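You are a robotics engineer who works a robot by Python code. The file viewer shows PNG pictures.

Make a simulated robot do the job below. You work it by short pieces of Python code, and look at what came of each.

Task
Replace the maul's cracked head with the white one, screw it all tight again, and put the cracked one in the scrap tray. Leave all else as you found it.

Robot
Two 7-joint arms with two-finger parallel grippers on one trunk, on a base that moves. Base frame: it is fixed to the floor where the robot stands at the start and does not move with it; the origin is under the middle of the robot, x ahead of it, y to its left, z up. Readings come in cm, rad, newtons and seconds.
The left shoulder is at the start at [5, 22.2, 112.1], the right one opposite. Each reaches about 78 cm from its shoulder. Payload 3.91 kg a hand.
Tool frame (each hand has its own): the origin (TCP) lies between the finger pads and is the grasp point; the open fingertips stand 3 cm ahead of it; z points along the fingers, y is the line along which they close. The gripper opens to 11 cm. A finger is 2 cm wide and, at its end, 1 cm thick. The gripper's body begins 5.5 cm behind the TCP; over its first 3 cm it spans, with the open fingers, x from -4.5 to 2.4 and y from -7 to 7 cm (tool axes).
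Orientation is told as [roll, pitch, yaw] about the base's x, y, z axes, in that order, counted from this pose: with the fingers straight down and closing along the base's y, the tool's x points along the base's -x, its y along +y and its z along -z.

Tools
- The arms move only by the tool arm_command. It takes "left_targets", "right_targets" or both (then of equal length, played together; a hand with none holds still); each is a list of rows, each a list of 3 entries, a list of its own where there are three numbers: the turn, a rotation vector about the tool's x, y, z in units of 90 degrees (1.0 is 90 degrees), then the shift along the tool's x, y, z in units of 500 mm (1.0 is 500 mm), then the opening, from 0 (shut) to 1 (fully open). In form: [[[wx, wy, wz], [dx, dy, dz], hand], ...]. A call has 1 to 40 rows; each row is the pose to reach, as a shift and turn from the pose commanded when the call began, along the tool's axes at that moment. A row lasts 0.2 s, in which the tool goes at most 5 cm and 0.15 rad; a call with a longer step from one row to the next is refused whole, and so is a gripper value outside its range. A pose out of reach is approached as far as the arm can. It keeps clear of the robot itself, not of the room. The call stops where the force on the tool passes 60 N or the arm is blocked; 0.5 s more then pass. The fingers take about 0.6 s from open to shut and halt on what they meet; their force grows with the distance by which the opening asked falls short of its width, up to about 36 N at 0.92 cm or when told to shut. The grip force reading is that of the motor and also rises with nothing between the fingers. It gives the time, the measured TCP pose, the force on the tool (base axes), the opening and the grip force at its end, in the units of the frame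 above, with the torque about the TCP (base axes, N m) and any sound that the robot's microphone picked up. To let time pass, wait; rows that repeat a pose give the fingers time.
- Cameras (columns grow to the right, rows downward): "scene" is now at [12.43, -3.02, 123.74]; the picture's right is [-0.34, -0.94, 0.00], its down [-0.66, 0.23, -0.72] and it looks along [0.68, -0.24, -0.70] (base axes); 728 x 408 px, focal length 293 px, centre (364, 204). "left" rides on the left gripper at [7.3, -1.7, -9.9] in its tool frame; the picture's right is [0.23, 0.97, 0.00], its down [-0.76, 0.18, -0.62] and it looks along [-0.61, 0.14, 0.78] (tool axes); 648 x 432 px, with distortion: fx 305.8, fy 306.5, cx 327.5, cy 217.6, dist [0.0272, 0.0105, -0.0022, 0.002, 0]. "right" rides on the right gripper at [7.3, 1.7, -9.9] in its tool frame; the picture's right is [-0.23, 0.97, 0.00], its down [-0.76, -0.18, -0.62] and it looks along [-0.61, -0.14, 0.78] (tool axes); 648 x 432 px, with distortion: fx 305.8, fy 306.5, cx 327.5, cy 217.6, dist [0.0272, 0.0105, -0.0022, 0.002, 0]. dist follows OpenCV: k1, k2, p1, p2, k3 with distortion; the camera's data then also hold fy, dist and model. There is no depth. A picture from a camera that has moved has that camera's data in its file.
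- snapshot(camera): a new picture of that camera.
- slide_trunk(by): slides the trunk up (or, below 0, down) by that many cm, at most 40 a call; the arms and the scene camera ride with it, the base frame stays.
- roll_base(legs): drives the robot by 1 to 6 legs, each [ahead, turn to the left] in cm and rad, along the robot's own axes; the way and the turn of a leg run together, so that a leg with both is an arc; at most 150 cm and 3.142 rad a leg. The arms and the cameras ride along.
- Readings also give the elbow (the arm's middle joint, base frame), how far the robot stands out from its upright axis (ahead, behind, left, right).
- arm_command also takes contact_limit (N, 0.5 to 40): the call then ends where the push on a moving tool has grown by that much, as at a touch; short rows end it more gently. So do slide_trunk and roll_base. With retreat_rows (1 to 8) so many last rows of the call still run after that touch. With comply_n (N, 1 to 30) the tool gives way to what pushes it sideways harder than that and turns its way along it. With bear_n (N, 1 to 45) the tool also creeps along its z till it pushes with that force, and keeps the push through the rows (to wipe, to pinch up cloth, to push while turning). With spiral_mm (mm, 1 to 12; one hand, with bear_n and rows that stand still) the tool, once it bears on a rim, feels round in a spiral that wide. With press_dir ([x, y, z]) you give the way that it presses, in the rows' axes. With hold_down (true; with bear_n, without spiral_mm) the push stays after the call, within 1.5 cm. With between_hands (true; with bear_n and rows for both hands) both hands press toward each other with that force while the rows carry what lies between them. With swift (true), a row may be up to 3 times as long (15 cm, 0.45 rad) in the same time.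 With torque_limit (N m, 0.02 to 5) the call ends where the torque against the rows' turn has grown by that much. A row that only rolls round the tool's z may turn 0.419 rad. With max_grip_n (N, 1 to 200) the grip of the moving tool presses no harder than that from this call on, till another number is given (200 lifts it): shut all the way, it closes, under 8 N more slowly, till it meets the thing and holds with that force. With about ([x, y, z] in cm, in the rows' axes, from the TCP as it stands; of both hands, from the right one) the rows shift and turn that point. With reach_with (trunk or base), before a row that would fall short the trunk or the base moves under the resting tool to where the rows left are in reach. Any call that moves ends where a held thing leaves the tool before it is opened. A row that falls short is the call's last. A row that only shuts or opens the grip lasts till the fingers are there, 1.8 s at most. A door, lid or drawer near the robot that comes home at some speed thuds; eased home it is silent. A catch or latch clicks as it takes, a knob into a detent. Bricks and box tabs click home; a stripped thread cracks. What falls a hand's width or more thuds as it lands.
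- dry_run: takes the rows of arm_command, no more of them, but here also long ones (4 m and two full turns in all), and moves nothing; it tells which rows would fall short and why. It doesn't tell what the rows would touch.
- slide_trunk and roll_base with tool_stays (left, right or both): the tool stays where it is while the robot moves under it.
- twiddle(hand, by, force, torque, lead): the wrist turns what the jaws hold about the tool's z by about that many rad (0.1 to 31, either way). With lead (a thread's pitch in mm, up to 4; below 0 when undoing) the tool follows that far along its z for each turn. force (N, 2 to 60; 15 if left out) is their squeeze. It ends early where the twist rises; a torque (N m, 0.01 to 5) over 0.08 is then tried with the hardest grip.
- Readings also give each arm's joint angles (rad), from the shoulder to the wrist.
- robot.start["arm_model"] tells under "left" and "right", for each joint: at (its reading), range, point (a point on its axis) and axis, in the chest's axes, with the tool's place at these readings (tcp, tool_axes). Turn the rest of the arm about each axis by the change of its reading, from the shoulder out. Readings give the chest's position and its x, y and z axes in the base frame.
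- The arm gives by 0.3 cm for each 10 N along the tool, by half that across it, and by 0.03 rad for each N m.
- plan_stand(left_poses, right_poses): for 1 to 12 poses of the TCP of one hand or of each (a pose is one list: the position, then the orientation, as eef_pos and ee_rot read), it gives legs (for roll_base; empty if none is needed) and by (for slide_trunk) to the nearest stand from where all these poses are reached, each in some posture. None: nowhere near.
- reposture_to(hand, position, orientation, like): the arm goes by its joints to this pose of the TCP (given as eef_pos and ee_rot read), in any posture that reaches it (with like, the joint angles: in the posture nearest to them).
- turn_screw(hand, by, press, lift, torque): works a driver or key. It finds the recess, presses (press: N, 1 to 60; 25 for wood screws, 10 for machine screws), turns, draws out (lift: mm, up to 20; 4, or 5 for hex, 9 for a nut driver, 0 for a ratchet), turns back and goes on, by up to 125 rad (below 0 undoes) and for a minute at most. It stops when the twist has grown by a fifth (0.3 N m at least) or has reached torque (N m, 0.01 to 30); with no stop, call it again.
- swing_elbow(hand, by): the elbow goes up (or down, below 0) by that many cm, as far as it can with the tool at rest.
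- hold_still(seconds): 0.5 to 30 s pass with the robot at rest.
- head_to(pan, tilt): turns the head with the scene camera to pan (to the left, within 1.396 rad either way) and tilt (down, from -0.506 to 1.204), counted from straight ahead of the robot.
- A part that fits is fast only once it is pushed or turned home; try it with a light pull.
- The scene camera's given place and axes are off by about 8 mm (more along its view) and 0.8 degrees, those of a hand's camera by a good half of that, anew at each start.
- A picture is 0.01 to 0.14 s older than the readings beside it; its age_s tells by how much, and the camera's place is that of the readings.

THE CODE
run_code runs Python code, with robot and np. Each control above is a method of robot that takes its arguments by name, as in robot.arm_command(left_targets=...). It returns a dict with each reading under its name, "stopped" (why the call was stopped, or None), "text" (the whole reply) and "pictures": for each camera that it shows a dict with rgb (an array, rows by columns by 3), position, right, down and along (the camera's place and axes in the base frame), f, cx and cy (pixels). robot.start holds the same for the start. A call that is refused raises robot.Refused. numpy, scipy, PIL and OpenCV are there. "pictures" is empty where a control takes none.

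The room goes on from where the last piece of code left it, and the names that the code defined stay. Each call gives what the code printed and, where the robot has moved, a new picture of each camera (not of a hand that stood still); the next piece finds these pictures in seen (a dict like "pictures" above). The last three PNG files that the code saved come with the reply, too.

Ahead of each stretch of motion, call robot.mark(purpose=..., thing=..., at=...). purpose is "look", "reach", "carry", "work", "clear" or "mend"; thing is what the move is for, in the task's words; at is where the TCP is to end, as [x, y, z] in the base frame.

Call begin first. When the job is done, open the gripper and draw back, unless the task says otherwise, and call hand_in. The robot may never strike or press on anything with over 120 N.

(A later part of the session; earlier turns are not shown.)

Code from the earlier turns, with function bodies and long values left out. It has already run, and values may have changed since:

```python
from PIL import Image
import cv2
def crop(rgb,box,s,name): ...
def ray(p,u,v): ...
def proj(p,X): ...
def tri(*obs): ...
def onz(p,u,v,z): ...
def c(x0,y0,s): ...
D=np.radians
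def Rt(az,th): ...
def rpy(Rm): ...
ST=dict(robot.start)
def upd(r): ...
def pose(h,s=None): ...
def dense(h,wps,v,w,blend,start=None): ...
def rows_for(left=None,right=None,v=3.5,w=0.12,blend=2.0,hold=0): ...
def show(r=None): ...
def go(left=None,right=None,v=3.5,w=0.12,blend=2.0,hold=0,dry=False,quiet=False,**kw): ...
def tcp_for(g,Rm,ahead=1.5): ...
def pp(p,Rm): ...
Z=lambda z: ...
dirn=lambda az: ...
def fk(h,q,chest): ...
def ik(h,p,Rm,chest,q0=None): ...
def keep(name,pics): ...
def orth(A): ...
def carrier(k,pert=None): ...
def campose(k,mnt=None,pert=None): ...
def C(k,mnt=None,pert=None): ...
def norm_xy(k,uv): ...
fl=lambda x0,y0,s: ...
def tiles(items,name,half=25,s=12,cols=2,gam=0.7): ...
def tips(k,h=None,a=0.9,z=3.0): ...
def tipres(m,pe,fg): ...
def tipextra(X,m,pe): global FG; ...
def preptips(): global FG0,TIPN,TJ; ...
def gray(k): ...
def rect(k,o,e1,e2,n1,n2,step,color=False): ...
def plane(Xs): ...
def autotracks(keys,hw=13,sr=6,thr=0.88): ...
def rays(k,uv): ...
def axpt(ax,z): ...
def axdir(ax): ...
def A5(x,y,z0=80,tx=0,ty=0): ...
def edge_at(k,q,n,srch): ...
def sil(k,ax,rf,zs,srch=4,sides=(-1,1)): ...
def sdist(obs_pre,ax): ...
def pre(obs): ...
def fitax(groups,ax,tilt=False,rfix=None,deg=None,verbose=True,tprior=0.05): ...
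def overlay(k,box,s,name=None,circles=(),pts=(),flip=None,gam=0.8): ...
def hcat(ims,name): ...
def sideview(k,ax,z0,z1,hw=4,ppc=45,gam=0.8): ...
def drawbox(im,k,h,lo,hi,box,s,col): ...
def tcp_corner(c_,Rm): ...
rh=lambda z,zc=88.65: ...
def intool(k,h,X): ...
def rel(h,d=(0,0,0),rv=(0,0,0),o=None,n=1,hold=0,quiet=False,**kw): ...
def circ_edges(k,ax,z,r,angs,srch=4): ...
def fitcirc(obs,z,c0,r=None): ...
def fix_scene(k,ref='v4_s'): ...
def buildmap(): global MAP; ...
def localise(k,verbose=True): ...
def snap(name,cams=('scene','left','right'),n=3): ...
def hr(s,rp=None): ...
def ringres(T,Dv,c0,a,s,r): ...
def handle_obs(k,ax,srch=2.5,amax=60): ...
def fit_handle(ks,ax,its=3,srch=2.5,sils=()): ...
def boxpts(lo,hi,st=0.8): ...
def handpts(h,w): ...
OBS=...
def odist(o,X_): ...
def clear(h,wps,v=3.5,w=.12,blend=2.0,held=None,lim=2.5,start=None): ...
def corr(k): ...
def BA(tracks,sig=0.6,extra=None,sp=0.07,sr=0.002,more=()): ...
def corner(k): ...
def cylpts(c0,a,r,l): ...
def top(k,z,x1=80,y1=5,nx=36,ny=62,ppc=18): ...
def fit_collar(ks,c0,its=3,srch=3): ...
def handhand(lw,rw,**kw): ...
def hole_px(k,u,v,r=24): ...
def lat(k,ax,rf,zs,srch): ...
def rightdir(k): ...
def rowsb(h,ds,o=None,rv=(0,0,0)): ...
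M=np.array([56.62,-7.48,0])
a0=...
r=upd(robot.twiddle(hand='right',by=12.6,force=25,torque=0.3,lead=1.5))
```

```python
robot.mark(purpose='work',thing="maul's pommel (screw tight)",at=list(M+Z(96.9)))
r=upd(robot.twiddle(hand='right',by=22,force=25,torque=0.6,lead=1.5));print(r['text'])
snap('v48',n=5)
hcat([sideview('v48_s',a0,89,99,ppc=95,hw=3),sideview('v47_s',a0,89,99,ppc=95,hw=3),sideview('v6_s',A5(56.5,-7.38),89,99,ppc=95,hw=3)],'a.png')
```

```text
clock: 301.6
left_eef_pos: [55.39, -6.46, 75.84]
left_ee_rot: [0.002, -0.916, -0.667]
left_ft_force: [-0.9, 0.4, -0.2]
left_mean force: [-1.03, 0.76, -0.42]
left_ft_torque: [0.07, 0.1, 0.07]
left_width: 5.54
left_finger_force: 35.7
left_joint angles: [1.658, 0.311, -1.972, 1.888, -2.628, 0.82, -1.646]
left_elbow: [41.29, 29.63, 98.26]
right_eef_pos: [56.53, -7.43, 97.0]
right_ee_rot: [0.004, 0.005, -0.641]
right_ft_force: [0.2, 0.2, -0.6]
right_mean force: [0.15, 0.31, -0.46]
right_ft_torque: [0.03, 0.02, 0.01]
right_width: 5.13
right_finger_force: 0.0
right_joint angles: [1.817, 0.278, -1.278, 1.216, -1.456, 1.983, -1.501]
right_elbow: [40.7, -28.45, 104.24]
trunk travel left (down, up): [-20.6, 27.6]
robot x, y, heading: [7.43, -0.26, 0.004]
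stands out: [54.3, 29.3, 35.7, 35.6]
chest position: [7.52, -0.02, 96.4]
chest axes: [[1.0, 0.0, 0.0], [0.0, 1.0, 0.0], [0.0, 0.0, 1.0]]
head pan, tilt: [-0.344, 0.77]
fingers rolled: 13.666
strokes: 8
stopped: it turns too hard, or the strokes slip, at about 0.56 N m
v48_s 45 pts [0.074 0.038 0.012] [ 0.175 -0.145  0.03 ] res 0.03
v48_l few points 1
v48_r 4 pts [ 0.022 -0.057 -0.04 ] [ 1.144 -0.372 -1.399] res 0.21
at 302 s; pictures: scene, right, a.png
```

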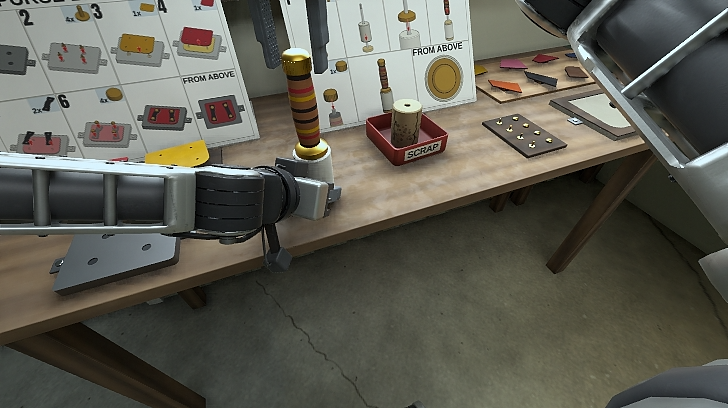

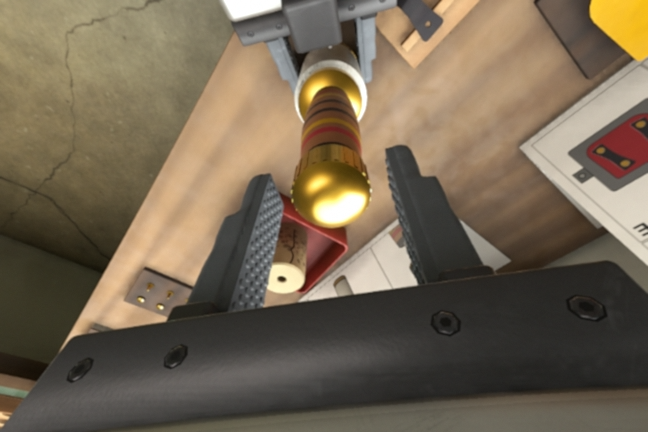

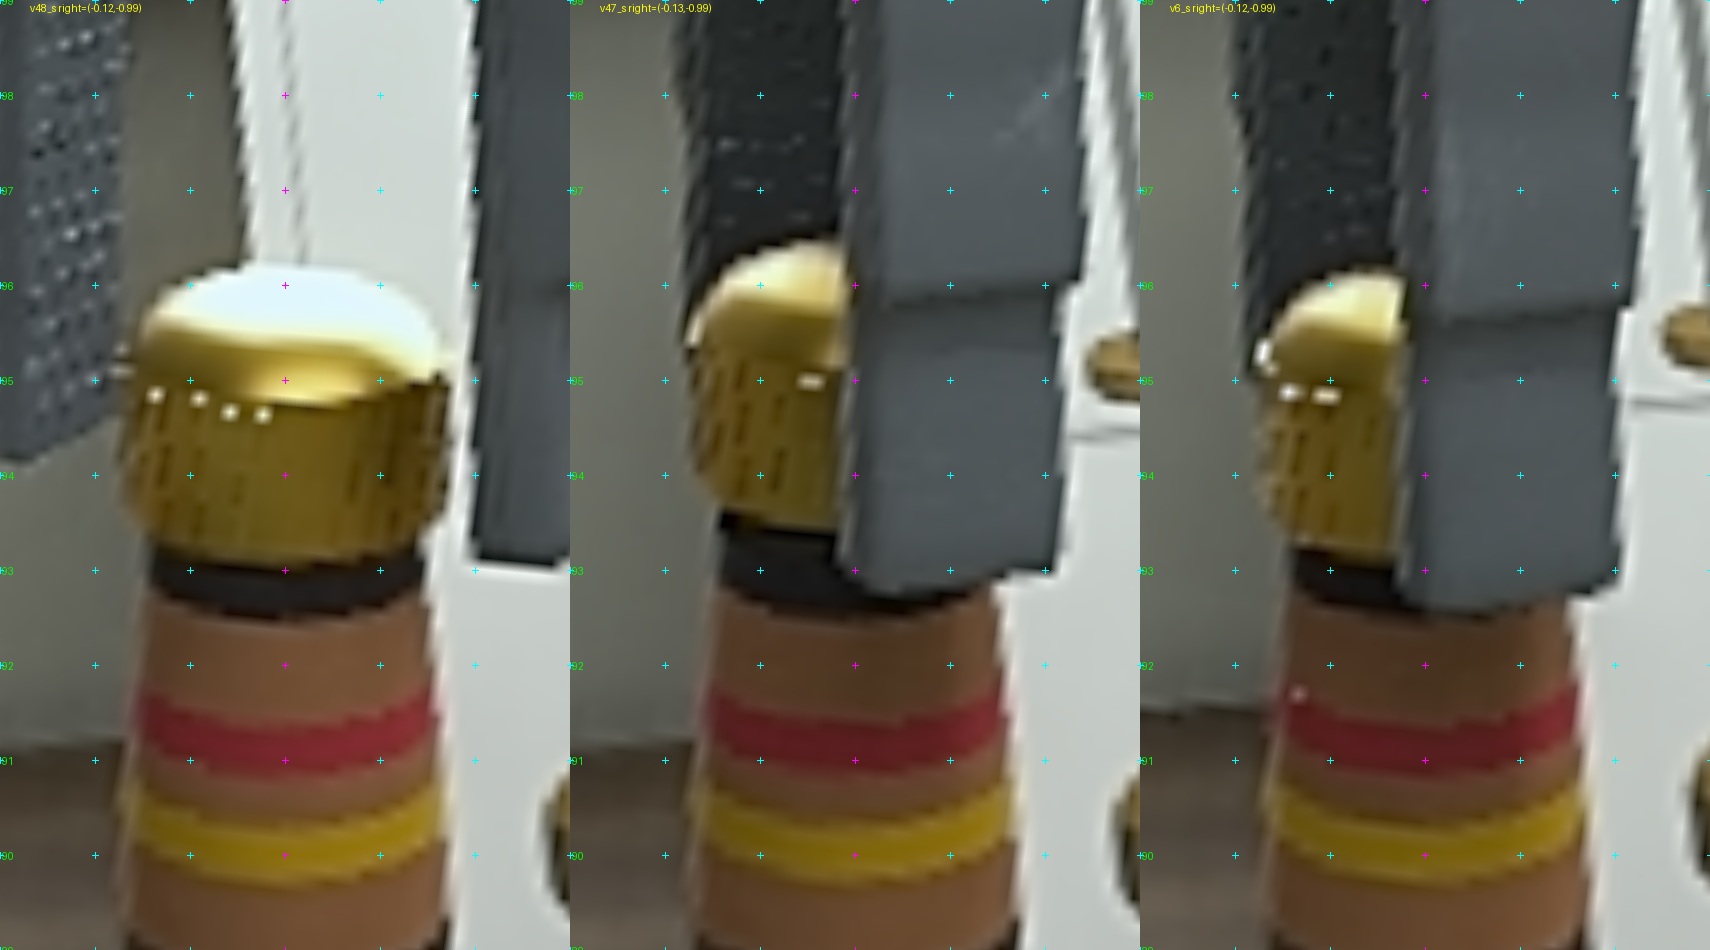

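```python
robot.mark(purpose='work',thing="maul's pommel (screw tight)",at=list(M+Z(96.9)))
rel('right',o=0.0,quiet=True);snap('v49',cams=('right',));y0=ST['right_ee_rot'][2]
rows=[[[0,0,float(0.04*(i+1)/(np.pi/2))],[0,0,0],0.0] for i in range(14)]
r=upd(robot.arm_command(right_targets=rows,torque_limit=0.8));print(r['text']);print('turned',y0-ST['right_ee_rot'][2])
snap('v50')
hcat([overlay(k,(285,40,380,235),5) for k in('v49_r','v50_r')]+[sideview('v50_s',a0,89,99,ppc=95,hw=3)],'a.png')
```

```text
v49_r 4 pts [ 0.018 -0.049 -0.046] [ 1.124 -0.299 -0.526] res 0.20
clock: 306.9
left_eef_pos: [55.4, -6.49, 75.84]
left_ee_rot: [0.002, -0.915, -0.688]
left_ft_force: [0.8, -0.9, 0.9]
left_ft_torque: [0.08, 0.0, -0.62]
left_width: 5.54
left_finger_force: 36.2
left_joint angles: [1.66, 0.314, -1.977, 1.887, -2.63, 0.796, -1.66]
left_elbow: [41.64, 29.71, 98.01]
right_eef_pos: [56.52, -7.46, 96.99]
right_ee_rot: [0.002, 0.009, -1.184]
right_ft_force: [0.2, 1.1, 0.3]
right_ft_torque: [0.02, 0.05, 0.52]
right_width: 3.28
right_finger_force: 36.0
right_joint angles: [1.977, 0.305, -1.555, 1.222, -1.241, 1.82, -0.995]
right_elbow: [38.98, -29.3, 108.22]
right joints allow a turn about the tool's z of: [4.363, -1.92]
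trunk travel left (down, up): [-20.6, 27.6]
robot x, y, heading: [7.43, -0.26, 0.004]
stands out: [55.1, 29.3, 35.9, 35.5]
chest position: [7.55, -0.02, 96.47]
chest axes: [[1.0, 0.0, -0.0001], [0.0, 1.0, -0.0001], [0.0001, 0.0001, 1.0]]
head pan, tilt: [-0.344, 0.77]
turned 0.5429999999999999
v50_s 46 pts [0.048 0.039 0.021] [ 0.268 -0.108 -0.026] res 0.04
v50_l few points 1
v50_r few points 3
at 307 s; pictures: scene, right, a.png
```

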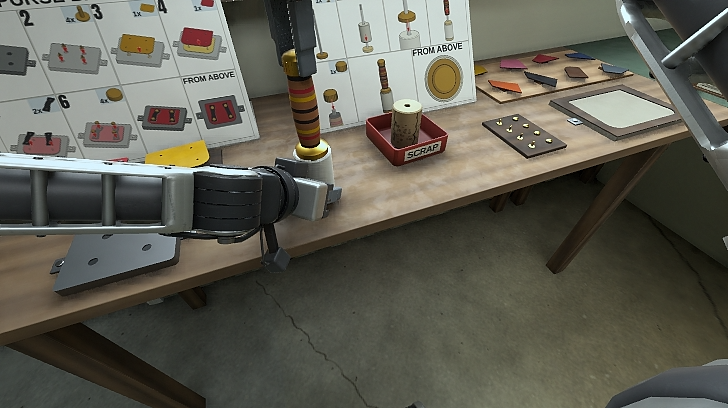

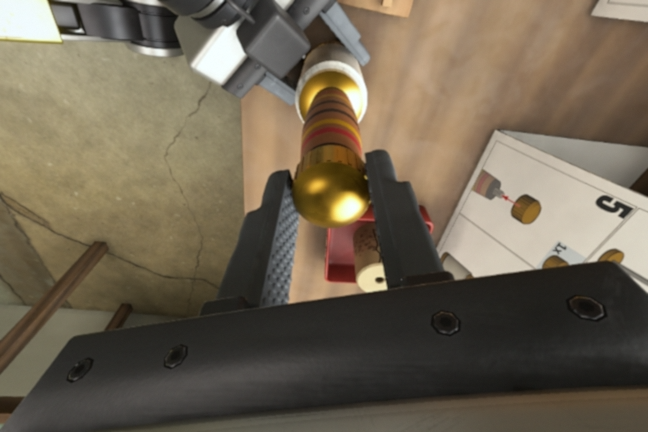

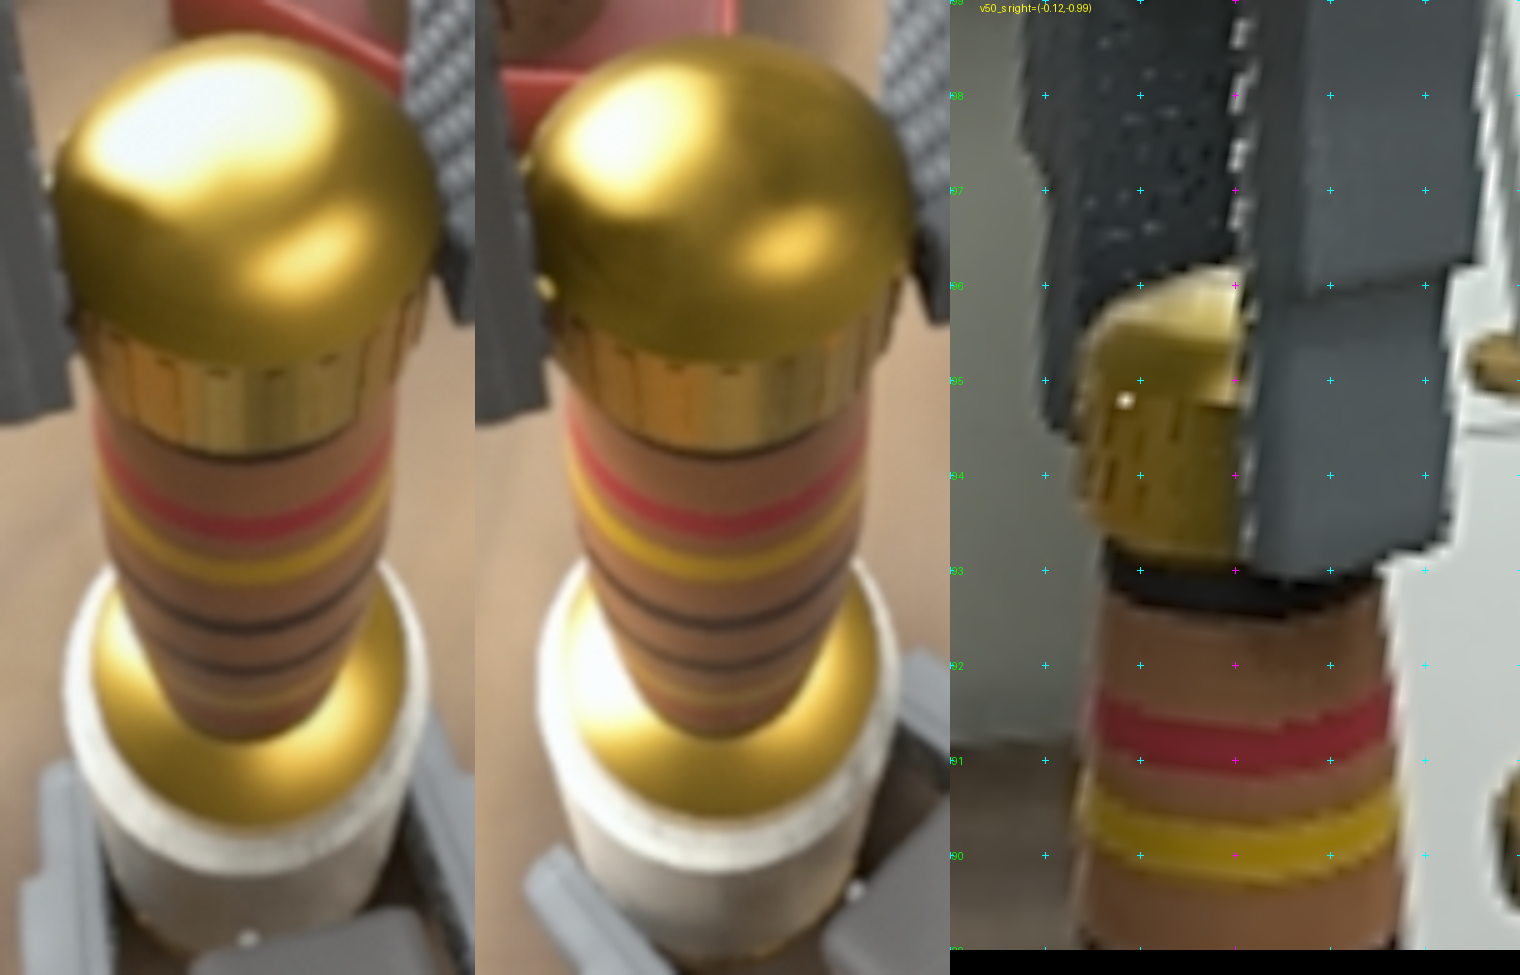

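```python
def unwrap(k,ax,r,z0,z1,ppc=60,am=65):
    v=campose(k)[0]-axpt(ax,z0);a_=np.arctan2(v[1],v[0]);th=a_+np.linspace(-D(am),D(am),int(2*D(am)*r*ppc));zz=np.linspace(z1,z0,int((z1-z0)*ppc))
    T,Zz=np.meshgrid(th,zz);Xw=np.stack([ax[0]+r*np.cos(T),ax[1]+r*np.sin(T),Zz],-1).reshape(-1,3);uv=proj(C(k),Xw).reshape(*T.shape,2).astype(np.float32)
    g=cv2.remap(gray(k),uv[...,0],uv[...,1],cv2.INTER_CUBIC);return cv2.GaussianBlur(g,(0,0),2)-cv2.GaussianBlur(g,(0,0),14)
U=[unwrap(k,A5(56.7,-7.47),2.8,73.2,78.2) for k in('v44_l','v47_l','v48_l','v50_l')]
Image.fromarray(np.clip(128+np.hstack(U)*35,0,255).astype(np.uint8)).save('a.png')
```

```text
at 307 s; pictures: a.png
```

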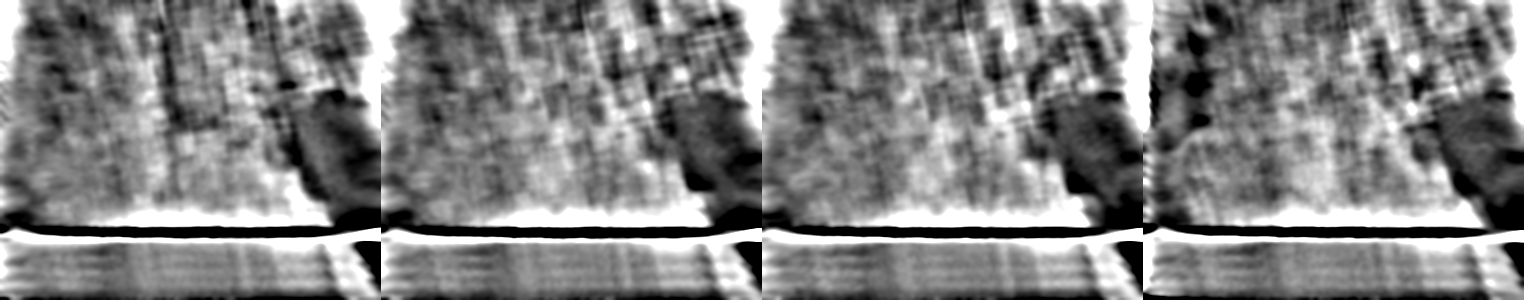

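```python
OBS['handle']=('c',*M[:2],1.72,95.9)
robot.mark(purpose='clear',thing="maul",at=[46,-24,103])
rel('right',o=0.5,quiet=True)
rel('left',o=0.68,quiet=True)
p,Rm=pose('right');pl,Rl=pose('left')
rw=[(p+Z(5),Rm,0.6,2.2),([46,-24,103],Rt(-50,0),1.0,3)]
lw=[(pl-5*dirn(-38)+Z(3.8),Rl,0.72,2.2),([45,5,88],Rl,1.0,3)]
clear('left',lw);clear('right',rw);handhand(lw,rw);r=go(left=lw,right=rw,dry=True)
if 'every row' in r['text']:
    r=go(left=lw,right=rw);print(r['text'][-150:])
    snap('v51',n=5)
    hcat([sideview('v51_s',a0,70,98,ppc=38,hw=4),sideview('v4_s',A5(56.5,-7.38),70,98,ppc=38,hw=4),sideview('v51_l',a0,70,98,ppc=38,hw=4),sideview('v3_l',A5(56.5,-7.38),70,98,ppc=38,hw=4)],'a.png')
    Image.fromarray(np.vstack([top(k,73.2,x1=90,y1=45,nx=46,ny=135,ppc=10) for k in('v2_s','v51_s')])).save('b.png')
```

```text
left clearances {('finger', 'head'): 1.0, ('finger', 'table'): 0.3, ('finger', 'board'): 0.6, ('finger', 'strap'): 1.3, ('finger', 'col'): 1.4, ('finger', 'handle'): 2.1, ('body', 'head'): 1.4, ('body', 'strap'): 2.0, ('body', 'col'): 1.3, ('body', 'handle'): 2.0}
right clearances {('finger', 'rod'): 2.3, ('finger', 'handle'): 1.1}
hand-hand 9.8
11 rows every row is in reach
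stopped: None | t 310.8 | []
left [44.6, 4.86, 87.93] [0.001, -0.925, -0.673] F [0.0, -0.7, -0.4] T [0.0, -0.02, -0.01] w 10.84 g 0.1 
   q [2.065, 0.808, -1.916, 2.508, -2.293, 0.922, -1.752] elbow [32.05, 42.25, 106.4]
right [46.09, -24.04, 102.99] [-0.003, 0.006, -0.872] F [-0.1, -0.6, 0.2] T [0.02, 0.02, -0.01] w 10.77 g 0.1 
   q [2.419, 0.845, -1.841, 1.667, -0.972, 1.892, -1.424] elbow [27.18, -43.24, 111.99]
chest [7.5, 0.12, 96.29]
, 49.1, 50.1]
chest position: [7.5, 0.12, 96.29]
chest axes: [[1.0, 0.0, 0.0], [0.0, 1.0, 0.0001], [0.0, -0.0001, 1.0]]
head pan, tilt: [-0.344, 0.77]
v51_s 51 pts [ 0.101 -0.065  0.068] [ 0.032 -0.227 -0.315] res 0.05
v51_l 17 pts [ 0.178 -0.012  0.126] [ 0.606 -0.292  5.53 ] res 0.09
v51_r 9 pts [ 0.021 -0.053  0.031] [-2.071 -0.339 -0.151] res 0.12
at 311 s; pictures: scene, right, left, a.png, b.png
```

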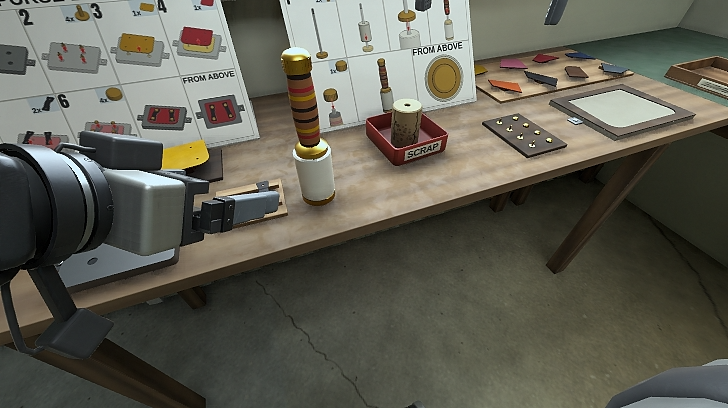

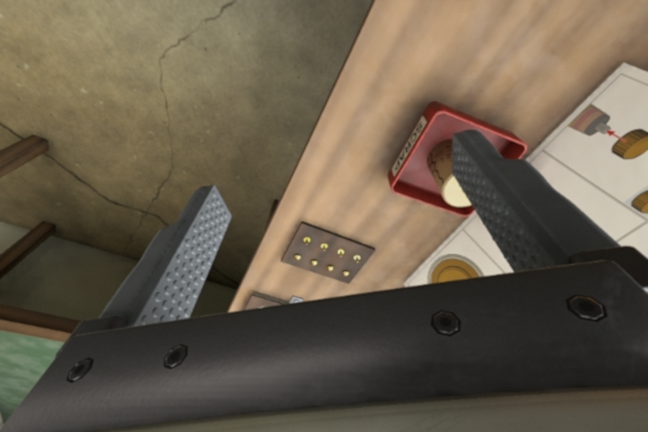

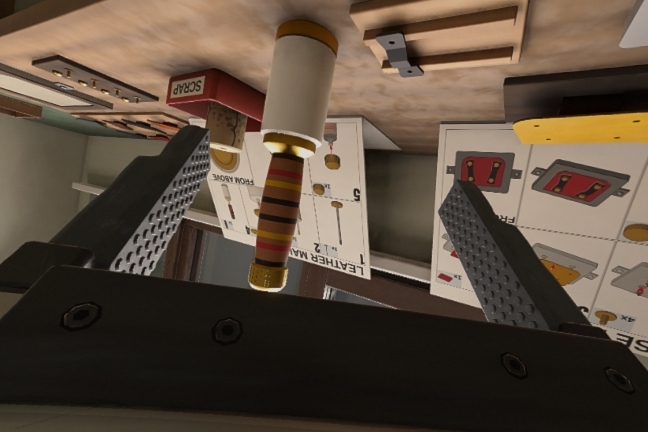

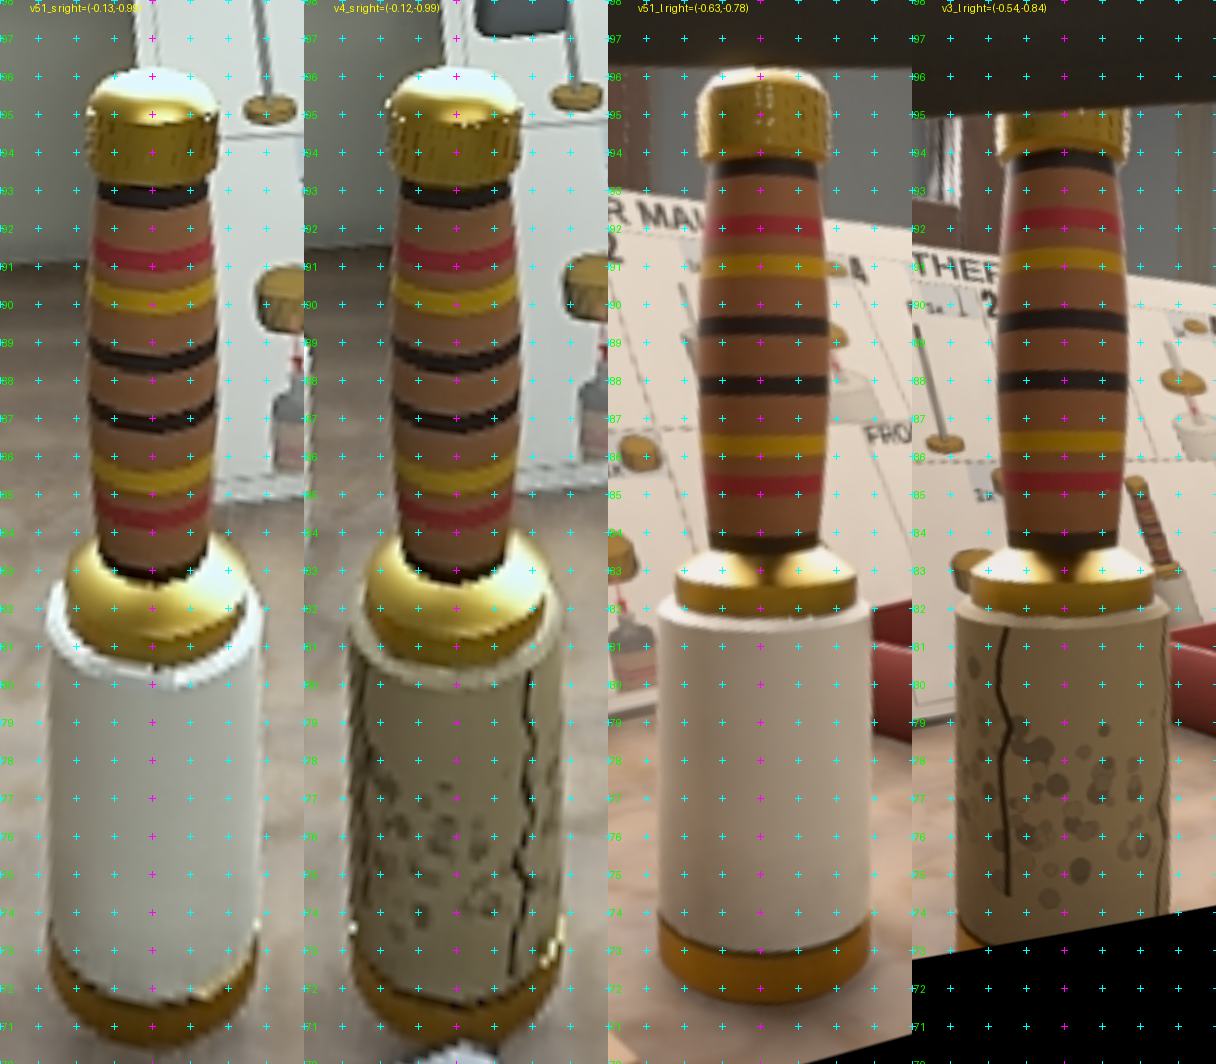

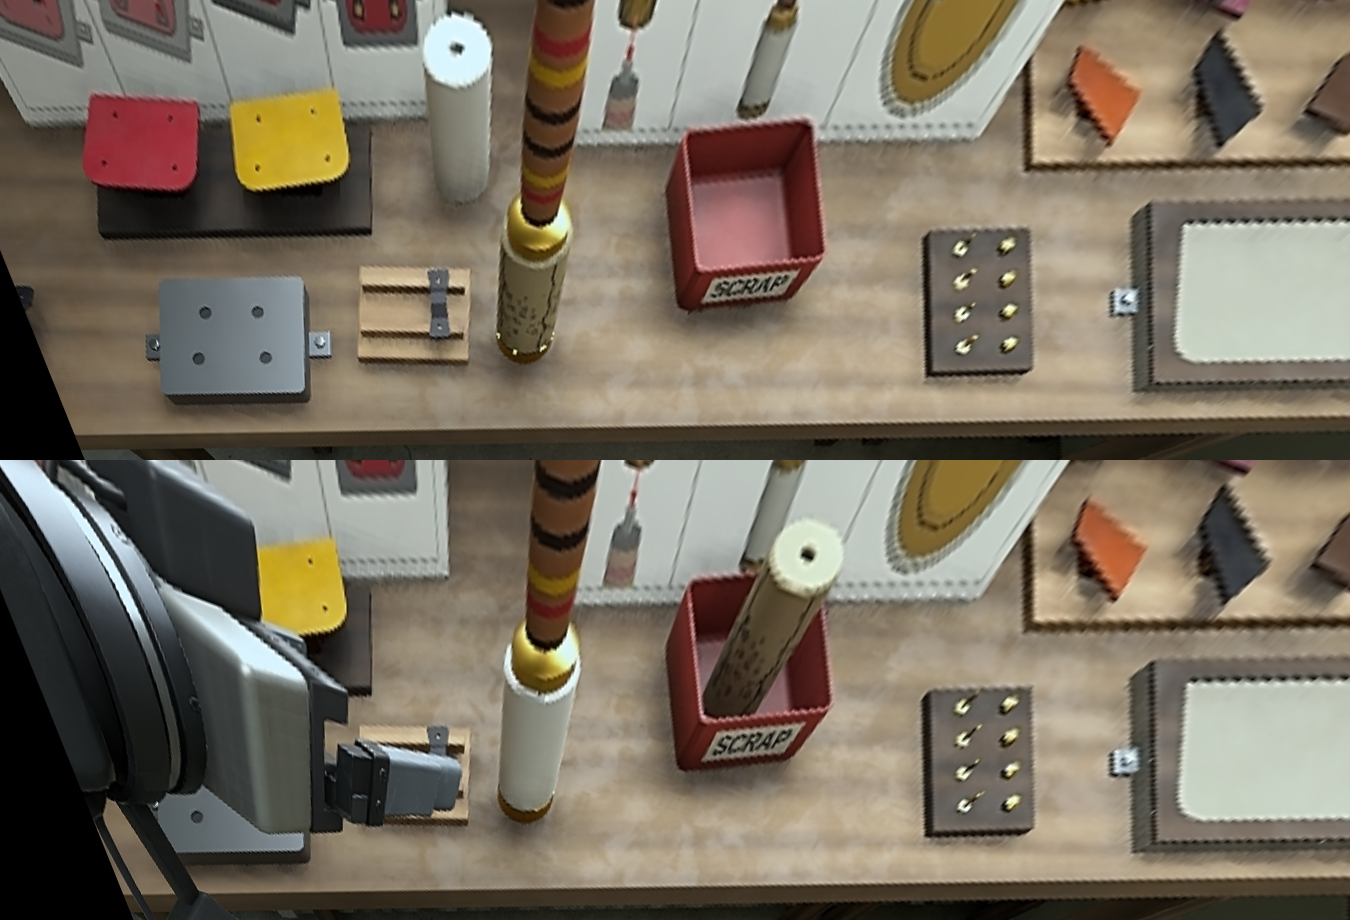

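Request:
hand_in()

```text
Handed in.
```

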